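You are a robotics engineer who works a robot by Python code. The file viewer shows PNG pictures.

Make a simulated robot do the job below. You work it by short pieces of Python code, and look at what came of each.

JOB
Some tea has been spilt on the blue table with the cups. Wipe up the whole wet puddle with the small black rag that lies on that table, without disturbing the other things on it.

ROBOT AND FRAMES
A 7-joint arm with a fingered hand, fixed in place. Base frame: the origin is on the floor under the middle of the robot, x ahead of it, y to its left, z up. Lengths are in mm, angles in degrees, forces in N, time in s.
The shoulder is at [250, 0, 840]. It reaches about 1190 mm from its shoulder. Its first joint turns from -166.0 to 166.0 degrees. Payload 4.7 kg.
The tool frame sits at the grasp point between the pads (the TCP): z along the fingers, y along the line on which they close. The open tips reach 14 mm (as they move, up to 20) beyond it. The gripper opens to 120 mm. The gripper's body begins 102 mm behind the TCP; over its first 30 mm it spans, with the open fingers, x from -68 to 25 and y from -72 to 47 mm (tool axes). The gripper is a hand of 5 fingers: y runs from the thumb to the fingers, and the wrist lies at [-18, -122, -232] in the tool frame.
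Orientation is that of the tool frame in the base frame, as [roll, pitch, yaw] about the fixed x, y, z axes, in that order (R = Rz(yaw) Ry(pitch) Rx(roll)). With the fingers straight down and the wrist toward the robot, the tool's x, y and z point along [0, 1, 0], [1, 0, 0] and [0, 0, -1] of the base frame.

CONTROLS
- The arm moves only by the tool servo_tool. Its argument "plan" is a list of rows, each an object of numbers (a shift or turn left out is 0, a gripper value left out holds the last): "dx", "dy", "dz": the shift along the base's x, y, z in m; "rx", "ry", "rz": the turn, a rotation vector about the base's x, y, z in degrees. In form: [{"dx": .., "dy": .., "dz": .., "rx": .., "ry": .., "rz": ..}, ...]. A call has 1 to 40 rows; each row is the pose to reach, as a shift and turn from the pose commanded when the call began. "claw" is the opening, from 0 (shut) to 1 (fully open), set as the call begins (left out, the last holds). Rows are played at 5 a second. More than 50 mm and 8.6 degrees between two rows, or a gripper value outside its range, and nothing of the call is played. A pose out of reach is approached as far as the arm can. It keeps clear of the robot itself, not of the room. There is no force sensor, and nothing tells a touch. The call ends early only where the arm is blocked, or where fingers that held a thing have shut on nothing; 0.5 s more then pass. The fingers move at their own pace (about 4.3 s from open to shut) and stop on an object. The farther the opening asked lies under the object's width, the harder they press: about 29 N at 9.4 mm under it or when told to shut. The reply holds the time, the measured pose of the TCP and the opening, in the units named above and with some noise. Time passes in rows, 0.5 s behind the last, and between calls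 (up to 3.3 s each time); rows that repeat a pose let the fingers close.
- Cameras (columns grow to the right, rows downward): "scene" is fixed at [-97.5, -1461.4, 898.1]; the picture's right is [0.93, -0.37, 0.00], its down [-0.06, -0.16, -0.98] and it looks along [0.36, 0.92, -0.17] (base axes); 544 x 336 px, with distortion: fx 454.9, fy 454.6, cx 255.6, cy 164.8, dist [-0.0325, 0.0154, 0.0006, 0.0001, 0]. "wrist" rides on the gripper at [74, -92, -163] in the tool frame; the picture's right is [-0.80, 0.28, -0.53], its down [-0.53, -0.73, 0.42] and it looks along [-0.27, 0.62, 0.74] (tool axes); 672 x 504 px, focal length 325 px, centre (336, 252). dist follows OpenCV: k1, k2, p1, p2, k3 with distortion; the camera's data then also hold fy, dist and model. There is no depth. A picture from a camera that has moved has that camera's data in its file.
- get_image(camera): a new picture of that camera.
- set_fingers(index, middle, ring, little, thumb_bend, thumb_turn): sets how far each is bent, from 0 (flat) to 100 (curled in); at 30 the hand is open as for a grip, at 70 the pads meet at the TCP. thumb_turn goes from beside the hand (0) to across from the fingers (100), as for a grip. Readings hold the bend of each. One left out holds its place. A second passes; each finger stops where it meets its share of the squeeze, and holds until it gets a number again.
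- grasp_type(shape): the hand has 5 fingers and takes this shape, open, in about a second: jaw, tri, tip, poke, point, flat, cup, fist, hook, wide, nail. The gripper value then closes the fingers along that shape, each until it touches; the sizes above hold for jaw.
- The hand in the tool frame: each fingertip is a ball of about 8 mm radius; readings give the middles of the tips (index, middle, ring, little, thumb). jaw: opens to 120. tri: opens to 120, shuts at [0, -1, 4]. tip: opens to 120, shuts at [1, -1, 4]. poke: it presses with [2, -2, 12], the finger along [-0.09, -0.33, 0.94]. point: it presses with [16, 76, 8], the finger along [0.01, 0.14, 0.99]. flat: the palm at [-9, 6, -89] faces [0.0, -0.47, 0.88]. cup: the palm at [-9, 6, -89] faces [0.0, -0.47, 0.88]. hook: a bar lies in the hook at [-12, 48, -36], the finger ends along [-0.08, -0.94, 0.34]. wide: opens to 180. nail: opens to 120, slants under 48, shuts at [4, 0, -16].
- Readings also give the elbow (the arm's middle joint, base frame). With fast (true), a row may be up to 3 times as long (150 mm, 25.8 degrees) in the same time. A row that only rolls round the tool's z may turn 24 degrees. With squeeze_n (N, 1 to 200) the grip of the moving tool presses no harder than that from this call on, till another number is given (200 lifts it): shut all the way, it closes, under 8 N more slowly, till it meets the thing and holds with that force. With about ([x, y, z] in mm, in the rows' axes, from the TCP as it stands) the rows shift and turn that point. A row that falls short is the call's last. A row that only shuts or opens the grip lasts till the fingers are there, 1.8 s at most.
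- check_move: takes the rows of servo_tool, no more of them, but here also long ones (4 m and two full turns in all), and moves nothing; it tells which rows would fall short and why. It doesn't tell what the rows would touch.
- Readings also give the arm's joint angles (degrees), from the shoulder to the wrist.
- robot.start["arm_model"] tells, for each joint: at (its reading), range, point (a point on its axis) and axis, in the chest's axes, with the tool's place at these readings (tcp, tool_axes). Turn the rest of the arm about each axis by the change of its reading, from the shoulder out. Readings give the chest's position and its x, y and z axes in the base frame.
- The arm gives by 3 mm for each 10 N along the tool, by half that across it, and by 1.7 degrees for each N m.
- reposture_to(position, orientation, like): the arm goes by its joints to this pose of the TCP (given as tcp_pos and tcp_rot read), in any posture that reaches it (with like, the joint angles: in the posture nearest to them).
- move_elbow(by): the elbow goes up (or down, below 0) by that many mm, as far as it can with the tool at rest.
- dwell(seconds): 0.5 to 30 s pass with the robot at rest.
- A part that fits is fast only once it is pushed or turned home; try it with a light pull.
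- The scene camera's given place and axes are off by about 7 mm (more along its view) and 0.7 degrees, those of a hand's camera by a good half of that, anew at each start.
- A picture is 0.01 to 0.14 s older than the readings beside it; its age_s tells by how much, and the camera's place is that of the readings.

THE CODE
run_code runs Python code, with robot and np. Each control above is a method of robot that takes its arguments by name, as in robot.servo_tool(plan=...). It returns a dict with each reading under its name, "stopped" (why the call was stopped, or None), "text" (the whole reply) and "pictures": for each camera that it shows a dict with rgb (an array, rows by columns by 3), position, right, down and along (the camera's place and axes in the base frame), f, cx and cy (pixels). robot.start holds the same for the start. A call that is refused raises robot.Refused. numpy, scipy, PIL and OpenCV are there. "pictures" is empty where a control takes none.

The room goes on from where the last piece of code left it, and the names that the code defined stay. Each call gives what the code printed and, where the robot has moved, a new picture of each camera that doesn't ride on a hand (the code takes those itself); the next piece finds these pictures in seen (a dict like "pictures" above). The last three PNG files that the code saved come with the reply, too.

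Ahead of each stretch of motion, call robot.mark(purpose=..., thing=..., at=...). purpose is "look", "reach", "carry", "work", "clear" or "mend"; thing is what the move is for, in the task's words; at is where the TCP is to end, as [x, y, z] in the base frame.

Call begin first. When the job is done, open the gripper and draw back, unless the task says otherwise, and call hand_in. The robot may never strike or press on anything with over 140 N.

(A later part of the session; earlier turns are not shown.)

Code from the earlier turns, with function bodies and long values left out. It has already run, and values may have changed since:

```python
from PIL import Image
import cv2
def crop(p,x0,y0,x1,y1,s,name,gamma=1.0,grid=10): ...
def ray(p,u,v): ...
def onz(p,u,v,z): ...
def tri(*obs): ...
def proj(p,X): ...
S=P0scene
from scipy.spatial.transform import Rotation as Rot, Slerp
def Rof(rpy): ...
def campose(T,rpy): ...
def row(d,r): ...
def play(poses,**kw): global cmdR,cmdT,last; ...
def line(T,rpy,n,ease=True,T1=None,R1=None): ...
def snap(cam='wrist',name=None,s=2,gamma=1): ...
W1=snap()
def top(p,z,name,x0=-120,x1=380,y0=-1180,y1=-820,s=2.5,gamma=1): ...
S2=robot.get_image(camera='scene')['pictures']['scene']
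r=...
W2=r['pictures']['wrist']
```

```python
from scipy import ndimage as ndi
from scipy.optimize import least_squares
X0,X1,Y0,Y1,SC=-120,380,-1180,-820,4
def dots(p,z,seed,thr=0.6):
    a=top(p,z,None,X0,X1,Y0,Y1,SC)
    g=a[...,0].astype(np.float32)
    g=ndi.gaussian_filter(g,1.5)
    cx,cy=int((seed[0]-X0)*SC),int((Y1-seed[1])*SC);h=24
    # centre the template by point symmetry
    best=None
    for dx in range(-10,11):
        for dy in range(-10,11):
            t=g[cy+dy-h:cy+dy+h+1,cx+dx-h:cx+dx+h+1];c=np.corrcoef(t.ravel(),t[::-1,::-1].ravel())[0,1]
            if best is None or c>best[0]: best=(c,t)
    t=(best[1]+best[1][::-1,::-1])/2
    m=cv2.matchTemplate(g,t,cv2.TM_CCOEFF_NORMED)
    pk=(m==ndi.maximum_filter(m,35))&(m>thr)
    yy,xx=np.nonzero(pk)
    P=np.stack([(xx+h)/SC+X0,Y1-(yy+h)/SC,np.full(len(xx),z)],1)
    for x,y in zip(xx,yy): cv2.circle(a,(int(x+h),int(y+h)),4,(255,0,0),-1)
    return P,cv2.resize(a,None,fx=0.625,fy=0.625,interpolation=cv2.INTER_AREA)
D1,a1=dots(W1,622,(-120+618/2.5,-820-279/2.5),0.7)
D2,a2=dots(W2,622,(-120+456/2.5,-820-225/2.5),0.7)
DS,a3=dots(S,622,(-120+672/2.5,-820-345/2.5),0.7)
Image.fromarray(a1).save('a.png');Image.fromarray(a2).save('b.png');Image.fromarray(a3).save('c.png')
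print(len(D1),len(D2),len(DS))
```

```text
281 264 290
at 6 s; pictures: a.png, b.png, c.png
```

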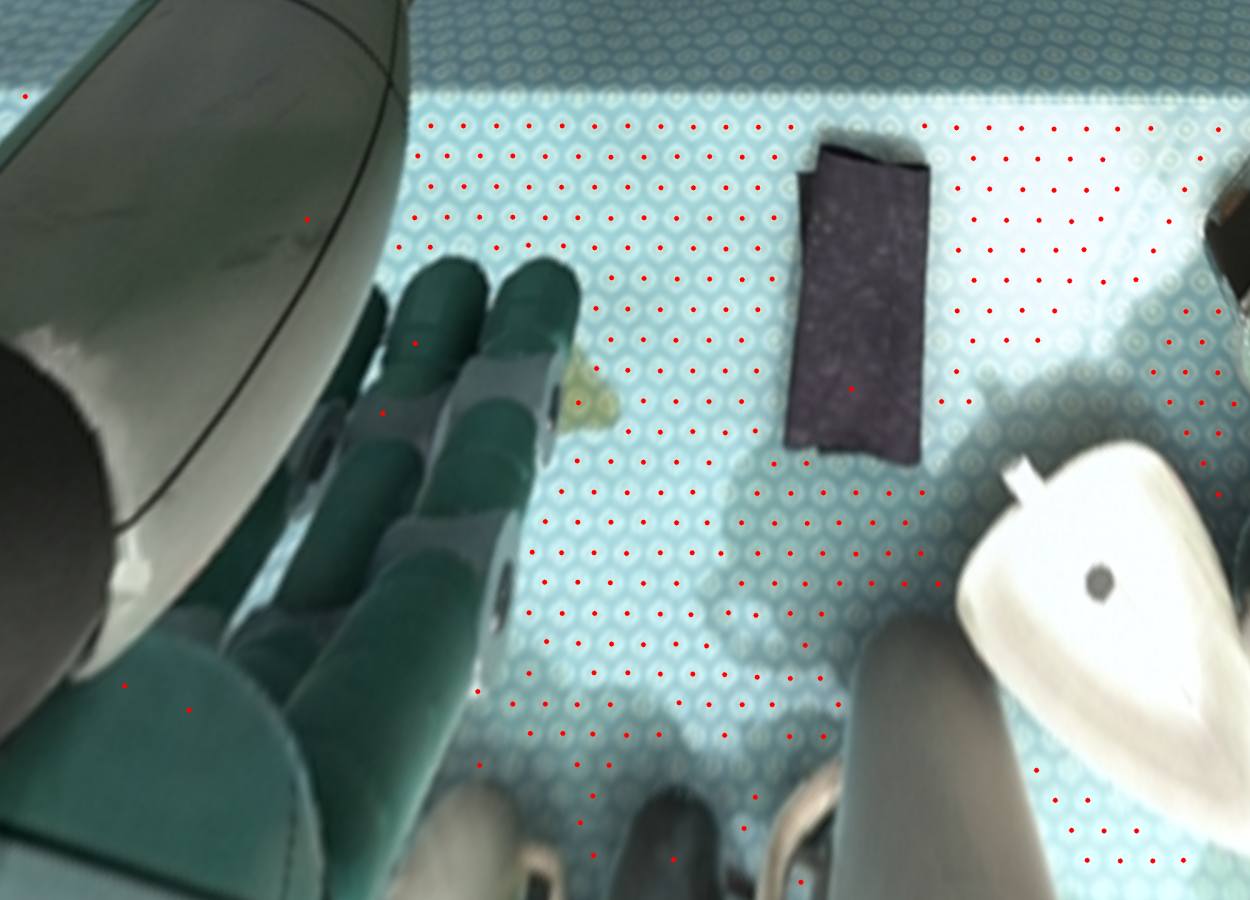

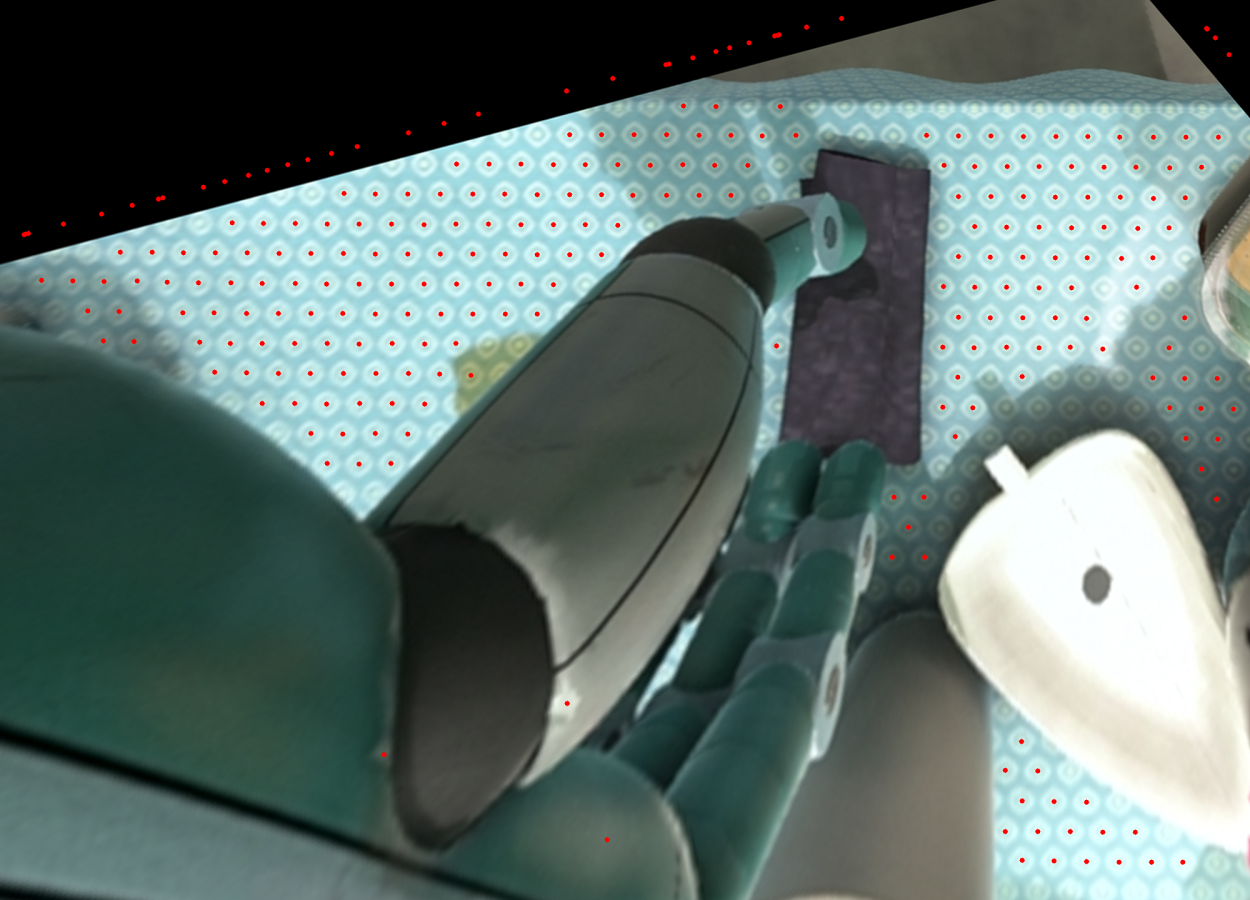

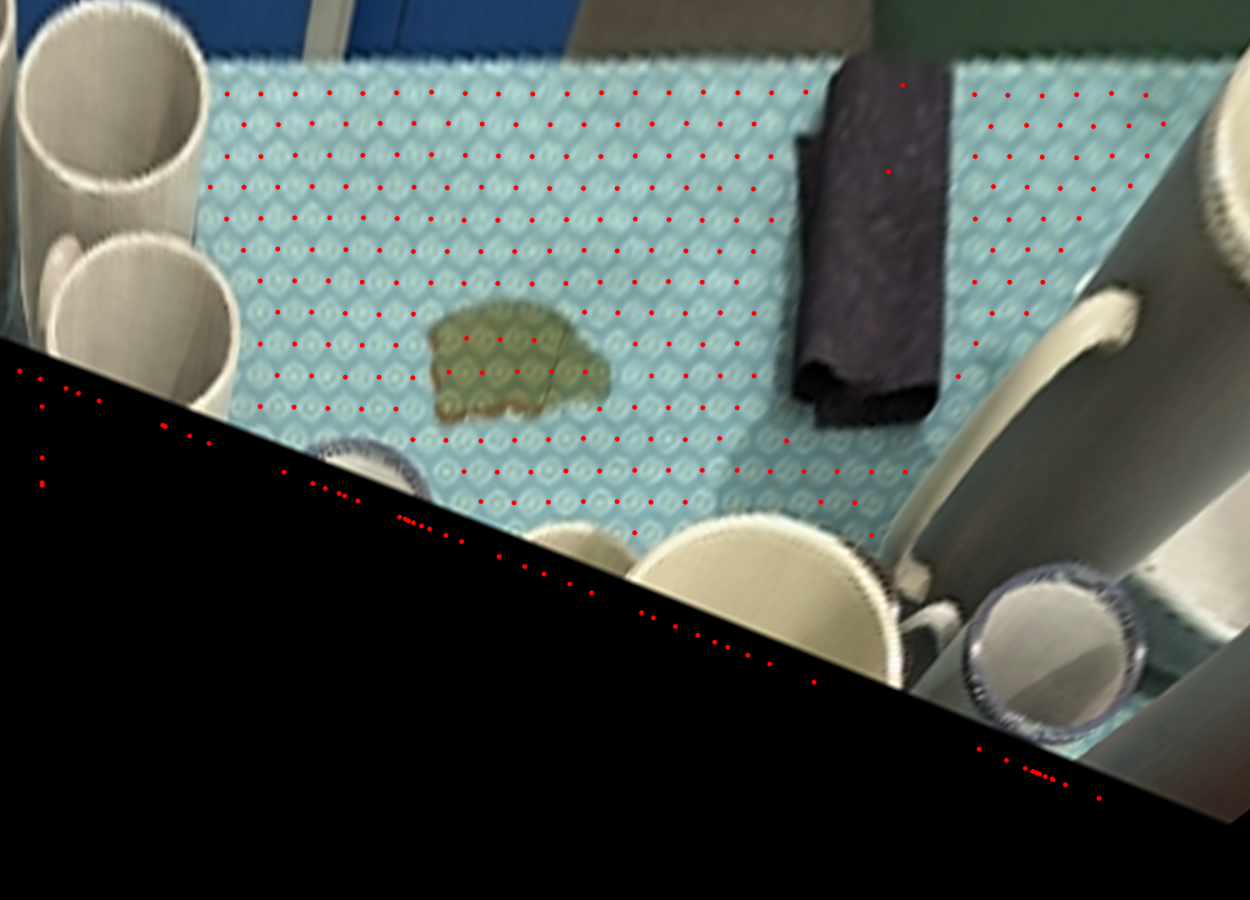

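```python
def index(D,ref,off=0):
    ref=np.array([-120+ref[0]/2.5,-820-ref[1]/2.5]);P=D[:,:2]
    ref=P[np.argmin(np.linalg.norm(P-ref,axis=1))]
    H=np.array([[1/13.1,0,-ref[0]/13.1],[0,1/12.2,-ref[1]/12.2],[0,0,1]])
    for rad in [50,90,150,250,500,500]:
        q=cv2.perspectiveTransform(P[None],H)[0]
        j=np.round(q[:,1]);i=np.round(q[:,0]-0.5*(j%2))+0.5*(j%2)
        I=np.stack([i,j],1);ok=(np.linalg.norm(q-I,axis=1)<(0.2 if rad<100 else 0.08))&(np.linalg.norm(P-ref,axis=1)<rad)&(j<=0)
        if rad<100: H=np.vstack([np.linalg.lstsq(np.c_[P[ok],np.ones(ok.sum())],I[ok],rcond=None)[0].T,[0,0,1]])
        else: H,_=cv2.findHomography(P[ok],I[ok])
    return D[ok],I[ok]+[off,0]
obs=[]
for p,D,ref,off in [(W1,D1,(791,127),0),(W2,D2,(796,135),0),(S,DS,(806,92),0.5)]:
    d,I=index(D,ref,off);obs.append((p,proj(p,d),I));print(len(d))
def adj(p,v):
    q=dict(p);R=Rot.from_rotvec(v[3:6],degrees=True).as_matrix()
    for k in ['right','down','along']: q[k]=R@p[k]
    q['position']=p['position']+v[:3];return q
def unpack(x):
    return [adj(W1,x[6:12]+x[12:18]),adj(W2,x[6:12]+x[18:24]),adj(S,x[24:30])]
def lat(x,I):
    c,s=np.cos(np.radians(x[5])),np.sin(np.radians(x[5]));a=I[:,0]*x[3];b=I[:,1]*x[4]
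    return np.stack([x[0]+c*a-s*b,x[1]+s*a+c*b,np.full(len(I),x[2])],1)
def res(x):
    r=[]
    for q,(p,uv,I) in zip(unpack(x),obs): r.append((proj(q,lat(x,I))-uv).ravel()/0.4)
    r+= [x[6:9]/2.5,x[9:12]/0.3,x[12:15]/0.4,x[15:18]/0.1,x[18:21]/0.4,x[21:24]/0.1,x[24:27]/5,x[27:30]/0.5]
    return np.concatenate(r)
x=np.zeros(30);x[:6]=[196,-872,618,13.2,12.3,0]
sol=least_squares(res,x);x=sol.x
np.set_printoptions(precision=2)
print(x.reshape(5,6),np.sqrt(np.mean(sol.fun**2)));print(np.sqrt(np.diag(np.linalg.inv(sol.jac.T@sol.jac)))[:6])
BA=x.copy();W1c,W2c,Sc=unpack(x)
# fingertip check
Rm=Rof(last['tcp_rot']).as_matrix();F=np.array(last['tcp_pos'])+np.array(last['fingertips'])@Rm.T
print(proj(W2,F),proj(W2c,F),proj(Sc,F))
crop(S2,290,195,390,275,12,'a.png',0.7)
```

```text
248
220
226
[[ 193.75 -873.01  617.73   13.38   12.4    -0.47]
 [  -0.2     1.25    2.11    0.04    0.21   -0.29]
 [  -0.1    -0.08   -0.14   -0.01   -0.02   -0.06]
 [   0.09    0.11    0.19    0.01    0.04    0.03]
 [   0.81   -4.98   -8.43    0.02    0.08   -0.26]] 0.5091388805391327
[2.25 2.25 2.37 0.04 0.03 0.15]
[[337.82 272.65]
 [360.83 288.94]
 [386.63 299.14]
 [420.16 303.46]
 [312.41 380.58]] [[334.97 270.87]
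 [357.74 286.96]
 [383.25 297.01]
 [416.28 301.22]
 [309.68 377.06]] [[349.32 238.93]
 [336.03 240.  ]
 [323.9  239.87]
 [312.77 231.58]
 [318.61 224.43]]
at 6 s; pictures: a.png
```

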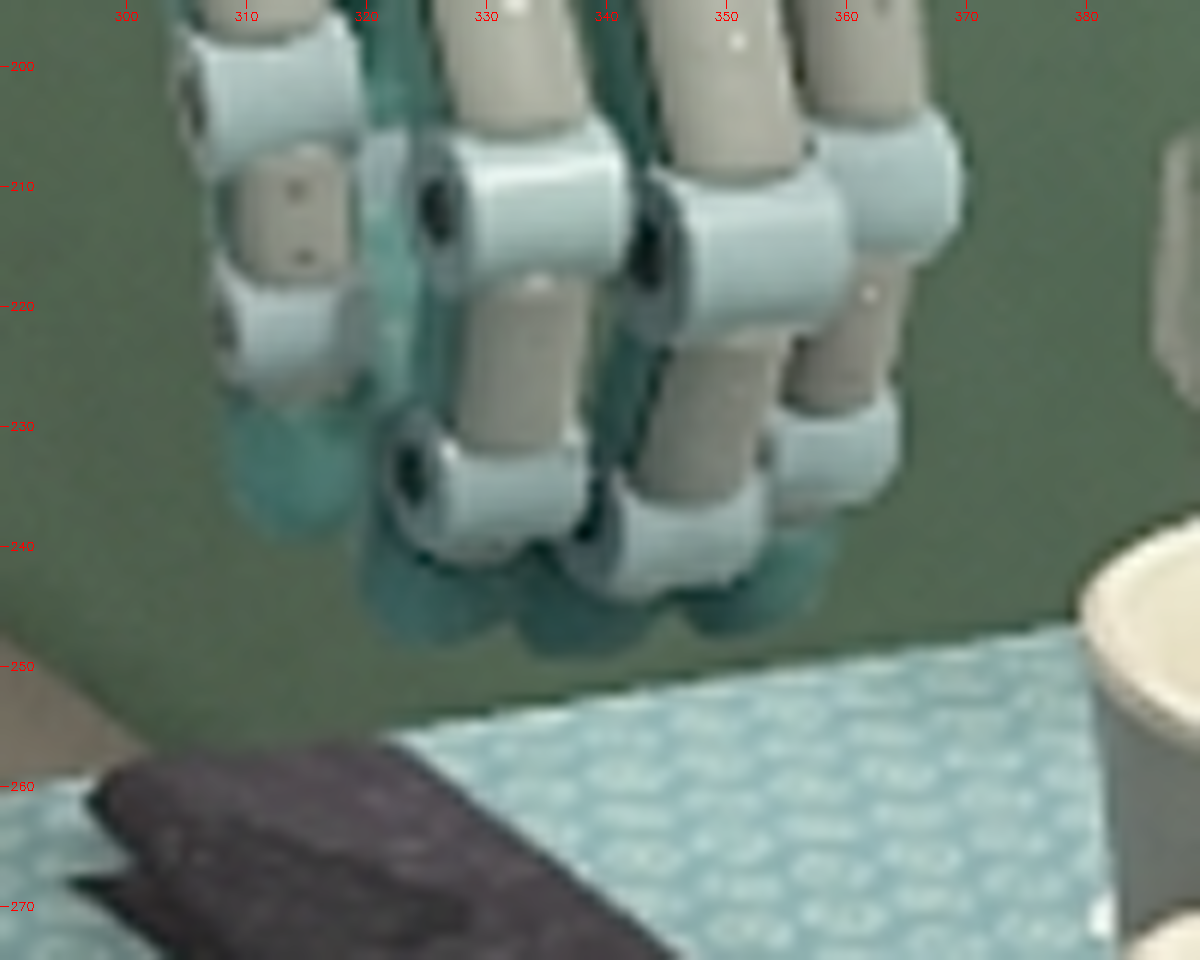

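```python
def res2(x):
    a,b,c=unpack(x)
    return np.concatenate([res(x),(proj(b,F[[0,1,4]])-[[333,270],[356,284],[305,377]]).ravel()/2,(proj(c,F[:4])-[[352,240.5],[338.5,242.3],[326,241.8],[314.7,233.3]]).ravel()/1])
sol=least_squares(res2,BA);x=sol.x;print(x.reshape(5,6));BA=x.copy();W1c,W2c,Sc=unpack(x);ZT=x[2]
for n,s,a,b in [('flap',(295,268),(249.7,242.5),(308,415.5)),('c1',(297,261),(237.5,245),(292,430)),('c2',(322,256.5),(206.7,218.3),(240.5,391)),('c3',(364,288.5),(257,160.7),(306,261))]:
    print(n,tri((Sc,*s),(W1c,*a),(W2c,*b)))
print('c4',tri((Sc,329,292),(W1c,289,187)), 'low',tri((Sc,340,300),(W1c,281,180)))
top(Sc,ZT,'a.png');top(W2c,ZT+6,'b.png')
```

```text
[[ 191.91 -871.87  619.94   13.36   12.39   -0.49]
 [  -2.06    2.17    3.91    0.05    0.21   -0.31]
 [  -0.05   -0.15   -0.17   -0.01   -0.02   -0.06]
 [  -0.      0.21    0.27    0.01    0.04    0.02]
 [  -0.89   -2.86   -6.6     0.02    0.08   -0.29]]
flap (array([ 193.99, -890.15,  620.79]), [0.2, 0.4, 0.3])
c1 (array([ 204.13, -876.45,  625.01]), [0.1, 0.3, 0.3])
c2 (array([ 246.65, -883.15,  628.01]), [2.5, 0.2, 2.4])
c3 (array([ 241.83, -999.95,  627.59]), [1.9, 0.6, 1.5])
c4 (array([ 189.83, -993.67,  628.9 ]), [0.6, 0.6]) low (array([  202.1 , -1003.35,   620.49]), [0.9, 0.9])
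at 6 s; pictures: a.png, b.png
```

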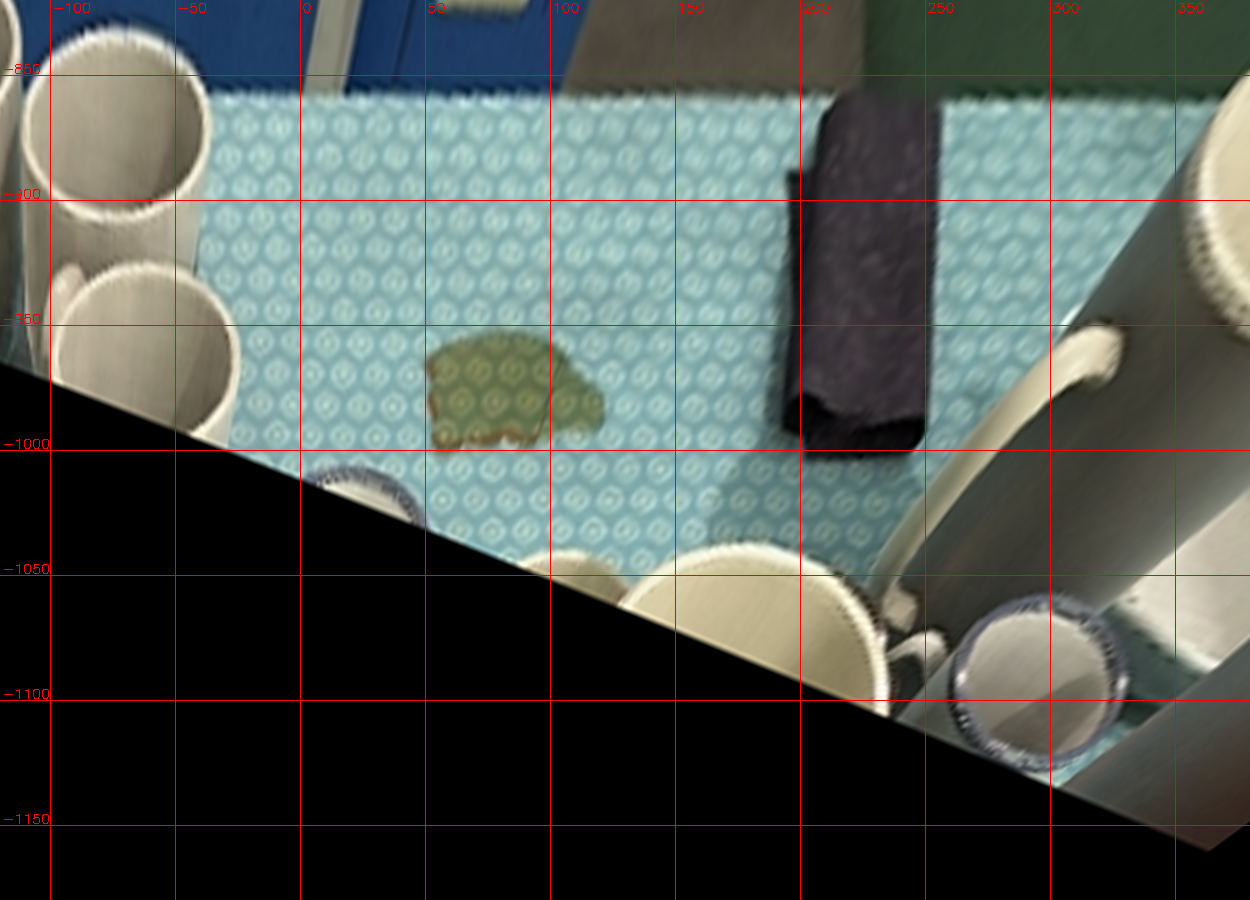

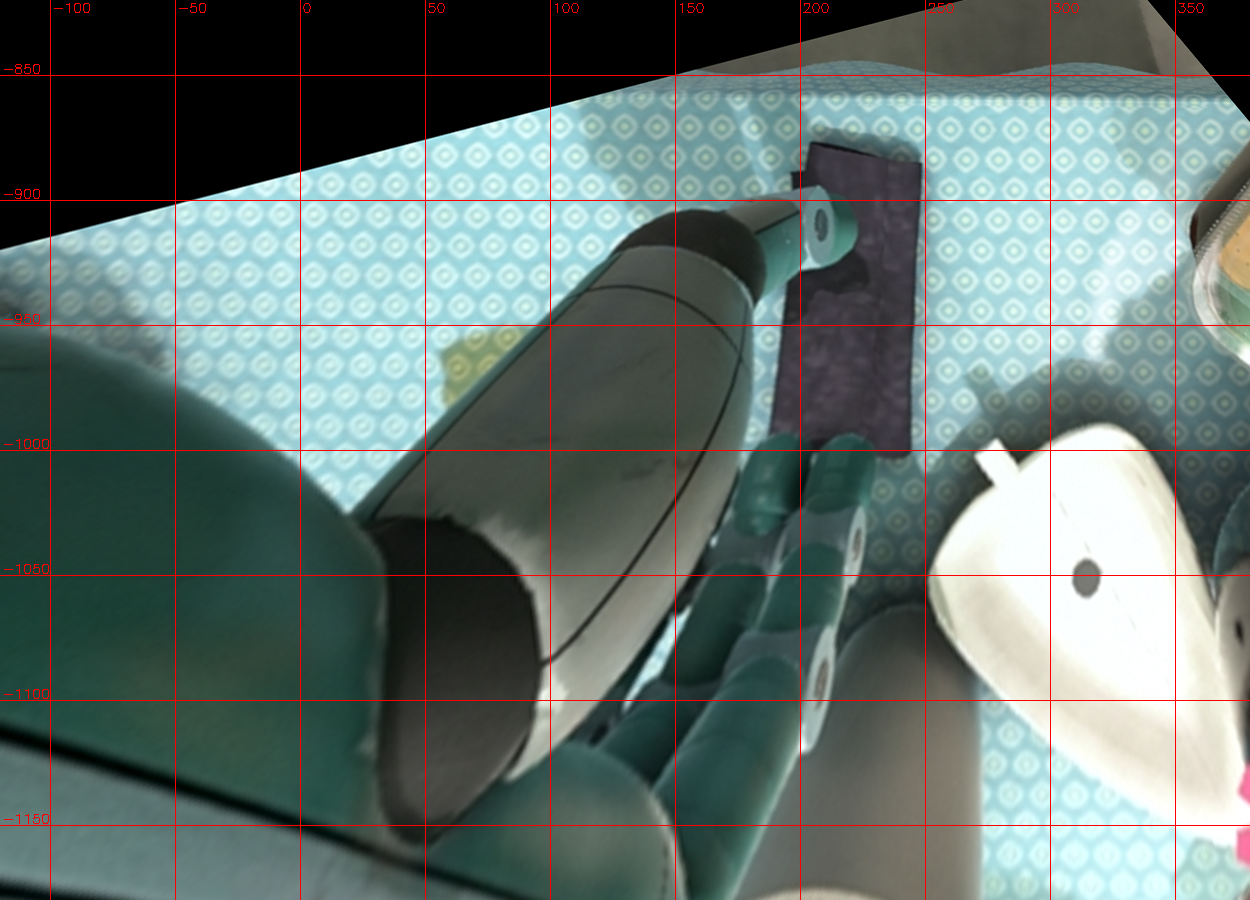

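```python
def corr(p,cam): return adj(p,BA[24:30]) if cam=='scene' else adj(p,BA[6:12])
def look(box=(170,190,410,336)):
    w=snap('wrist',gamma=0.75);s=robot.get_image(camera='scene')['pictures']['scene'];crop(s,*box,6,'scene_zoom.png',0.7,20)
    return corr(w,'wrist'),corr(s,'scene')
robot.mark(purpose='reach',thing='small black rag',at=[227,-940,635])
play(line((227,-940,635),(180,0,-3),6))
W3,S3=look()
```

```text
t: 7.5
tcp_pos: [228.1, -939.4, 636.0]
tcp_rot: [-180.0, 0.0, -2.9]
grip_width: 53.0
shape: jaw
bend: [52.0, 53.0, 52.0, 52.0, 53.0, 100.0]
fingertips: [[7.0, 35.4, 4.4], [-12.9, 33.8, 3.8], [-32.8, 35.8, 0.3], [-50.7, 37.4, -13.9], [-0.1, -36.2, 4.3]]
joint angles: [92.4, 55.4, 3.7, 63.9, -0.8, 20.1, 1.2]
elbow: [230.7, -431.9, 1067.1]
joints allow a turn about the tool's z of: [0.0, 0.0]
chest position: [250.2, 0.7, 840.5]
chest axes: [[1.0, 0.0, 0.0], [0.0, 1.0, 0.0001], [0.0, -0.0001, 1.0]]
at 7 s; pictures: scene, wrist.png, scene_zoom.png
```

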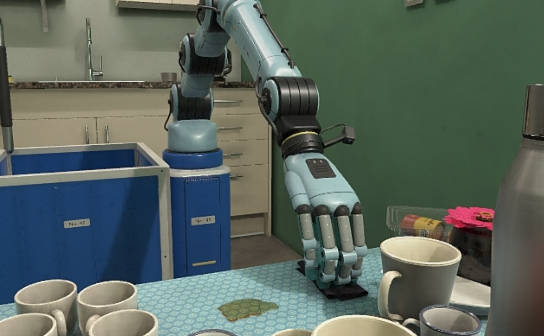

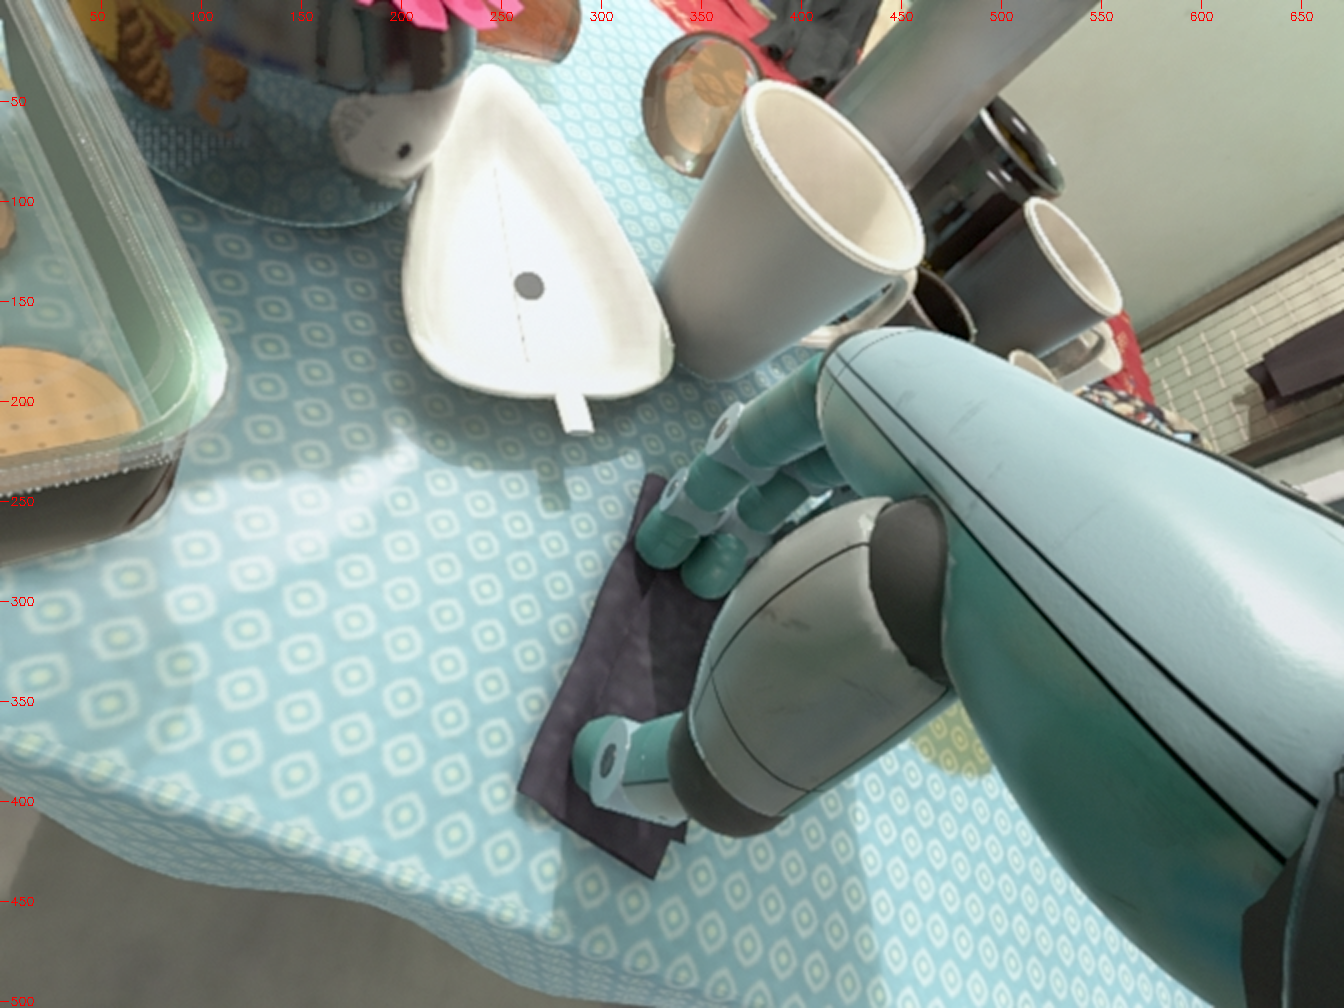

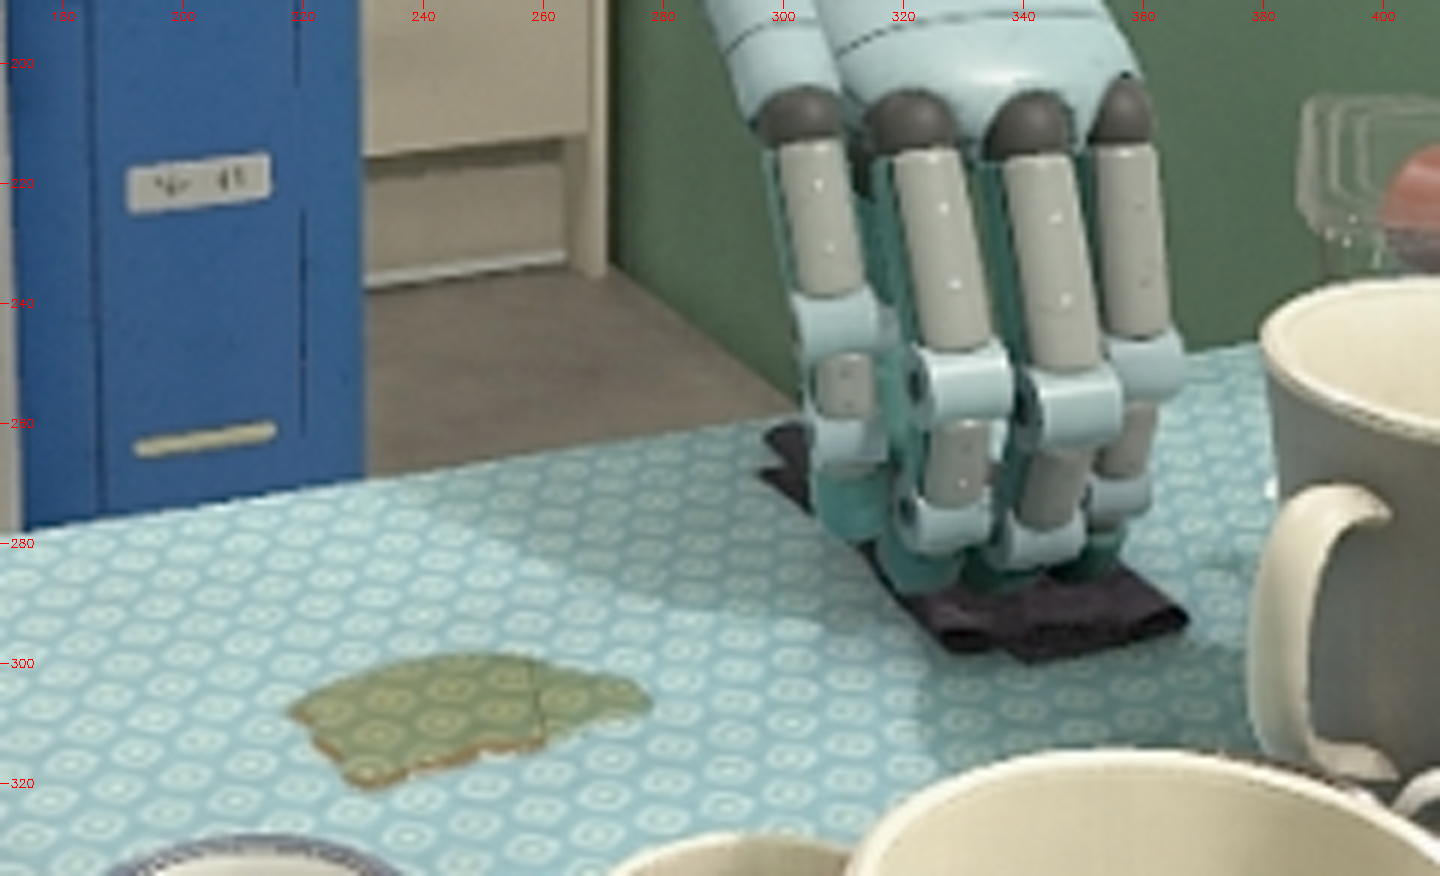

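```python
robot.mark(purpose='reach',thing='small black rag',at=[227,-940,633])
Rg=Rof((180,0,-3))
play([(np.array([227,-940,633.]),Rg)]*9,claw=0.0)
W4,S4=look()
```

```text
t: 9.9
tcp_pos: [228.1, -940.4, 634.5]
tcp_rot: [179.9, -0.1, -3.0]
grip_width: 0.0
shape: jaw
bend: [69.0, 71.0, 71.0, 71.0, 70.0, 100.0]
fingertips: [[8.4, 4.1, 5.6], [-13.2, 3.8, 4.7], [-32.6, 1.6, 0.8], [-51.8, 4.3, -14.8], [-0.3, -11.7, 5.0]]
joint angles: [92.4, 55.4, 3.7, 63.9, -1.0, 19.9, 1.4]
elbow: [230.7, -431.9, 1067.1]
joints allow a turn about the tool's z of: [0.0, 0.0]
chest position: [250.2, 0.7, 840.5]
chest axes: [[1.0, 0.0, 0.0], [0.0, 1.0, 0.0], [0.0, 0.0, 1.0]]
at 10 s; pictures: scene, wrist.png, scene_zoom.png
```

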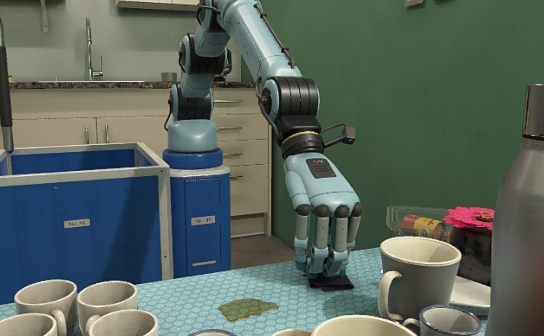

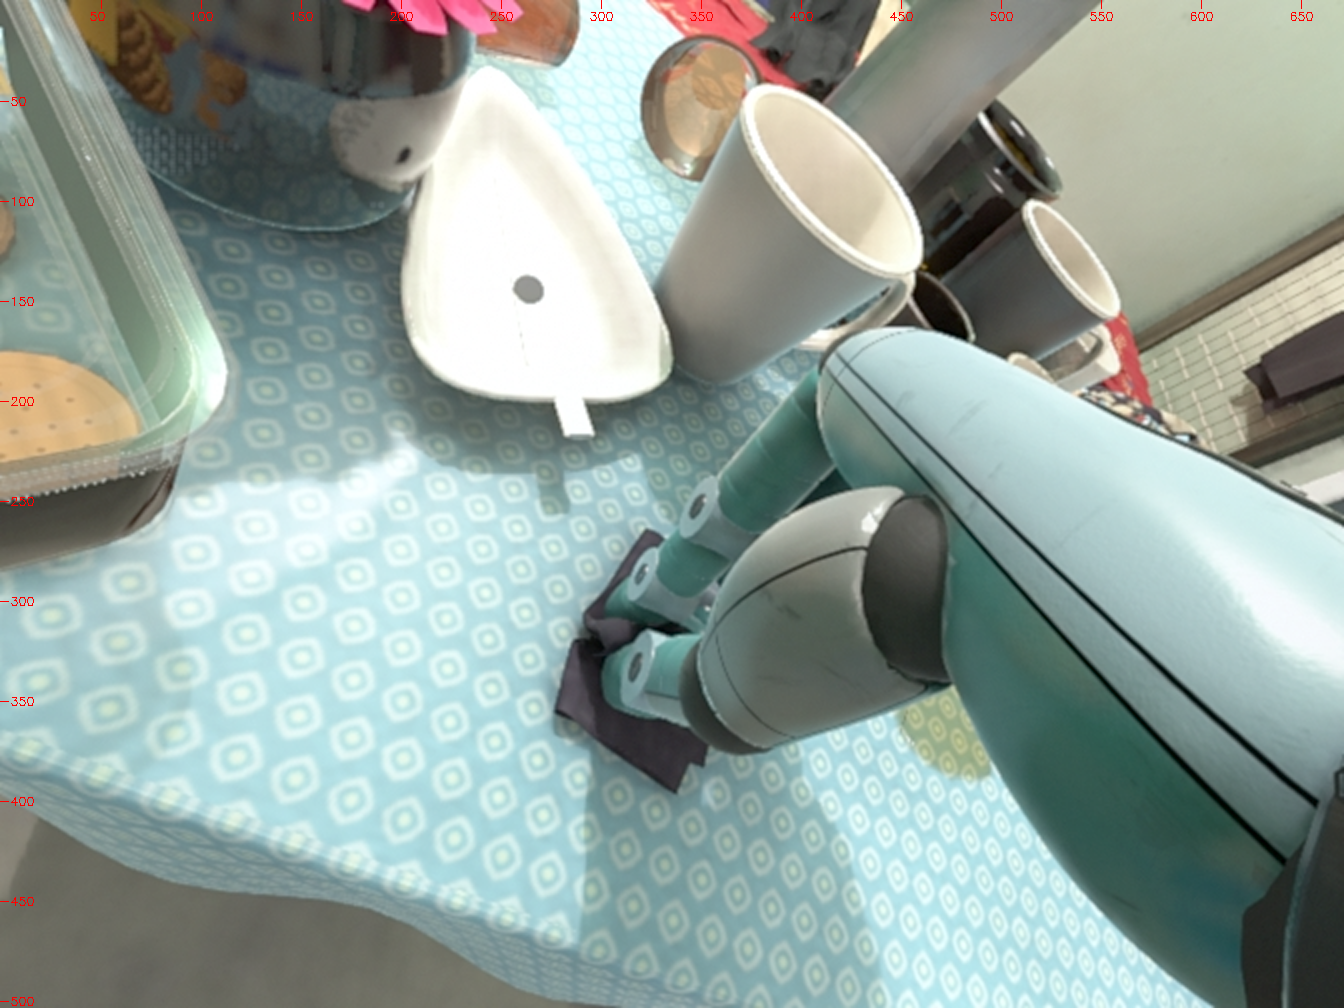

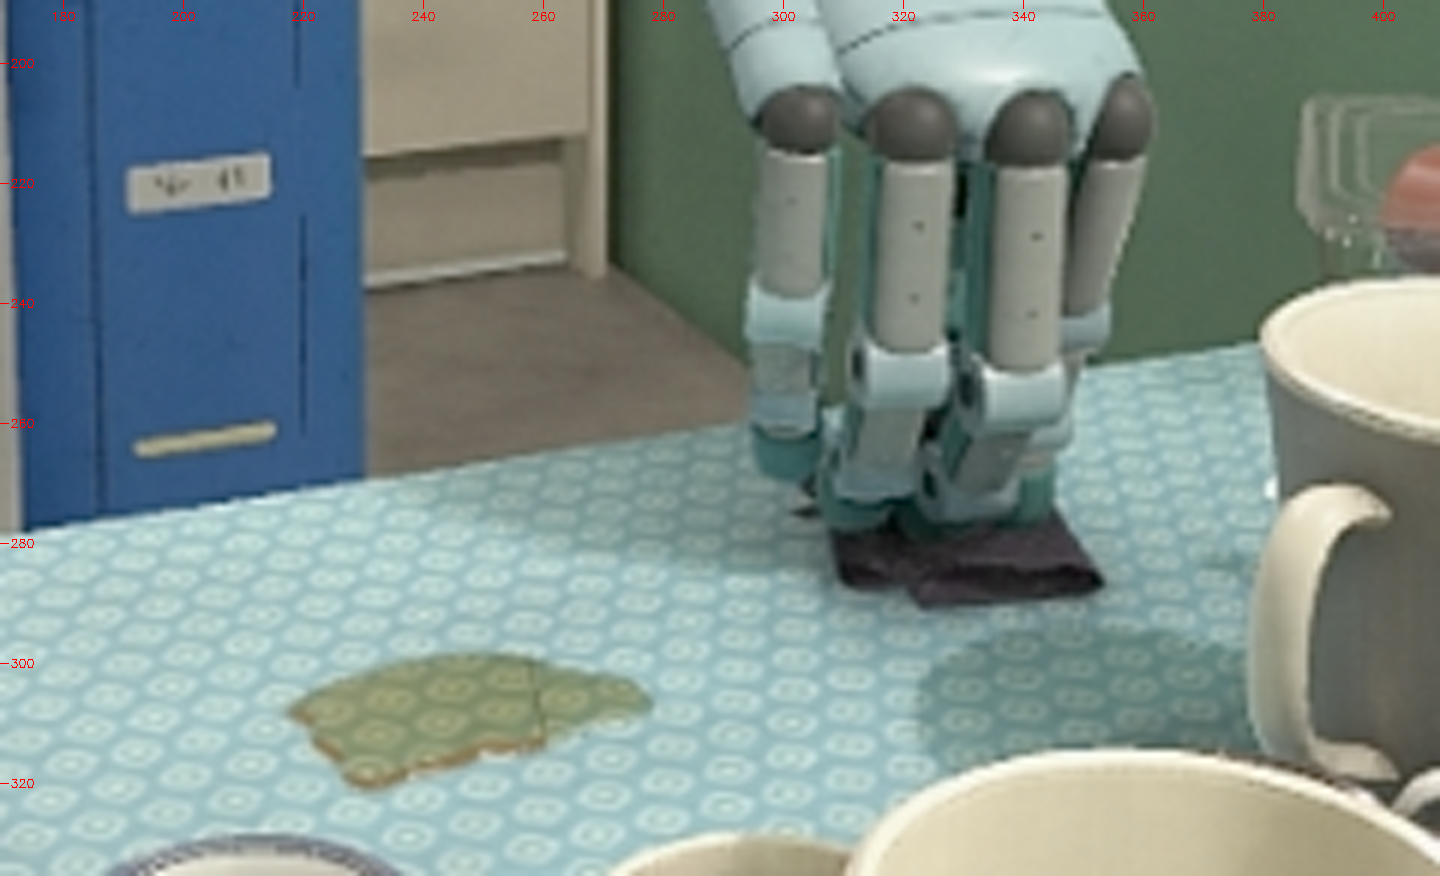

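```python
robot.mark(purpose='carry',thing='small black rag',at=[155,-978,634])
P=[(225,-941,641),(216,-946,649),(200,-955,653),(182,-965,652),(167,-973,646),(158,-977,639),(155,-978,634)]
play([(np.array(p,float),Rg) for p in P])
W5,S5=look()
```

```text
t: 12.0
tcp_pos: [156.6, -977.9, 635.8]
tcp_rot: [-180.0, -0.1, -2.9]
grip_width: 0.0
shape: jaw
bend: [69.0, 71.0, 71.0, 71.0, 70.0, 100.0]
fingertips: [[8.4, 4.1, 5.6], [-13.3, 2.6, 5.4], [-32.6, 1.6, 0.8], [-51.8, 4.3, -14.8], [-1.2, -11.0, 4.0]]
joint angles: [97.1, 63.0, 0.6, 52.7, 5.6, 26.9, -8.3]
elbow: [195.3, -450.7, 1018.9]
joints allow a turn about the tool's z of: [0.0, -40.0]
chest position: [250.3, 0.7, 840.5]
chest axes: [[1.0, 0.0002, -0.0001], [-0.0002, 1.0, 0.0001], [0.0001, -0.0001, 1.0]]
at 12 s; pictures: scene, wrist.png, scene_zoom.png
```

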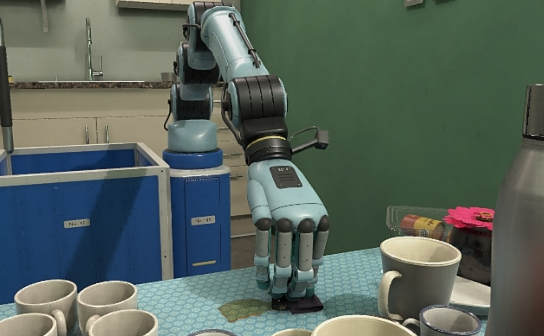

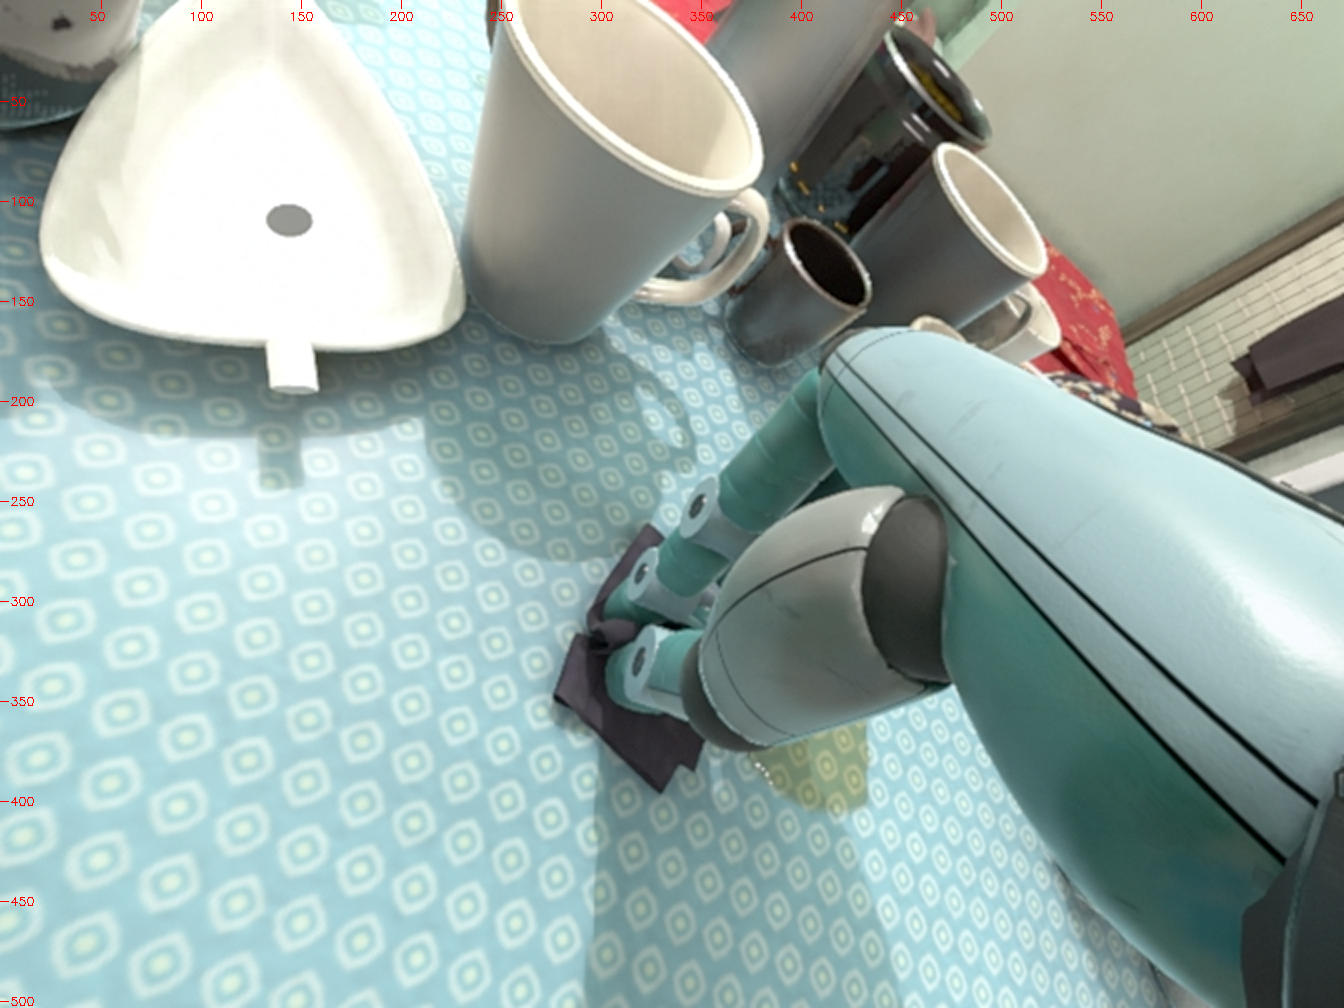

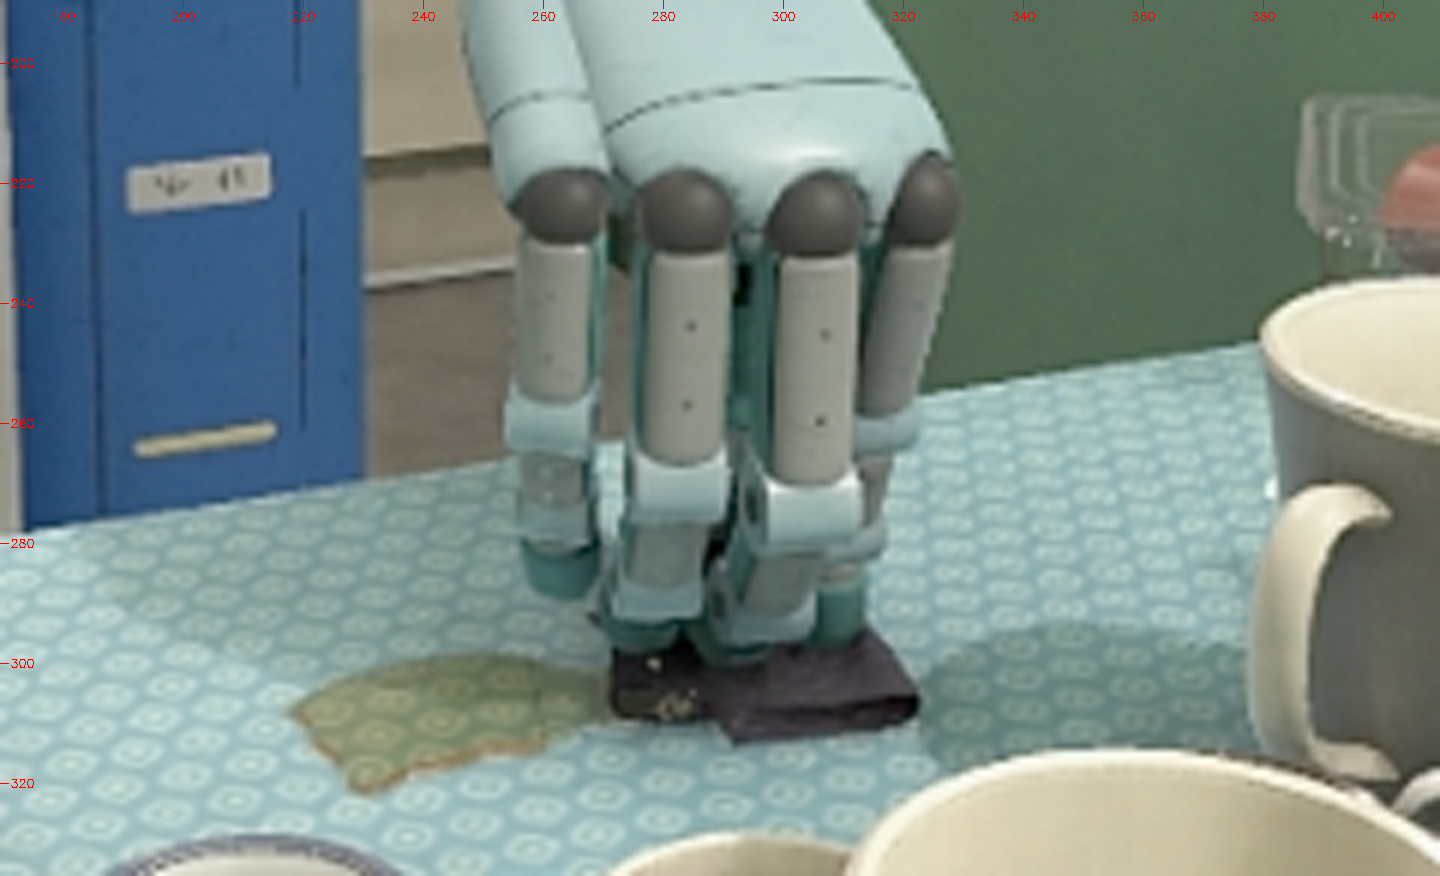

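```python
robot.mark(purpose='work',thing='wet puddle',at=[54,-978,633])
play([(np.array([x,-978,633.]),Rg) for x in np.linspace(155,54,19)[1:]])
W6,S6=look((130,190,370,336))
```

```text
t: 16.1
tcp_pos: [56.7, -977.9, 636.5]
tcp_rot: [-180.0, -0.2, -2.9]
grip_width: 0.0
shape: jaw
bend: [69.0, 71.0, 71.0, 71.0, 70.0, 100.0]
fingertips: [[8.4, 4.1, 5.6], [-13.3, 2.6, 5.4], [-32.6, 1.6, 0.8], [-51.8, 4.3, -14.8], [-1.2, -11.0, 4.0]]
joint angles: [103.6, 66.6, -0.5, 46.7, 12.5, 31.2, -19.2]
elbow: [141.6, -451.9, 993.5]
joints allow a turn about the tool's z of: [60.0, -30.0]
chest position: [250.3, 0.8, 840.5]
chest axes: [[1.0, 0.0001, -0.0001], [-0.0001, 1.0, 0.0], [0.0001, 0.0, 1.0]]
at 16 s; pictures: scene, wrist.png, scene_zoom.png
```

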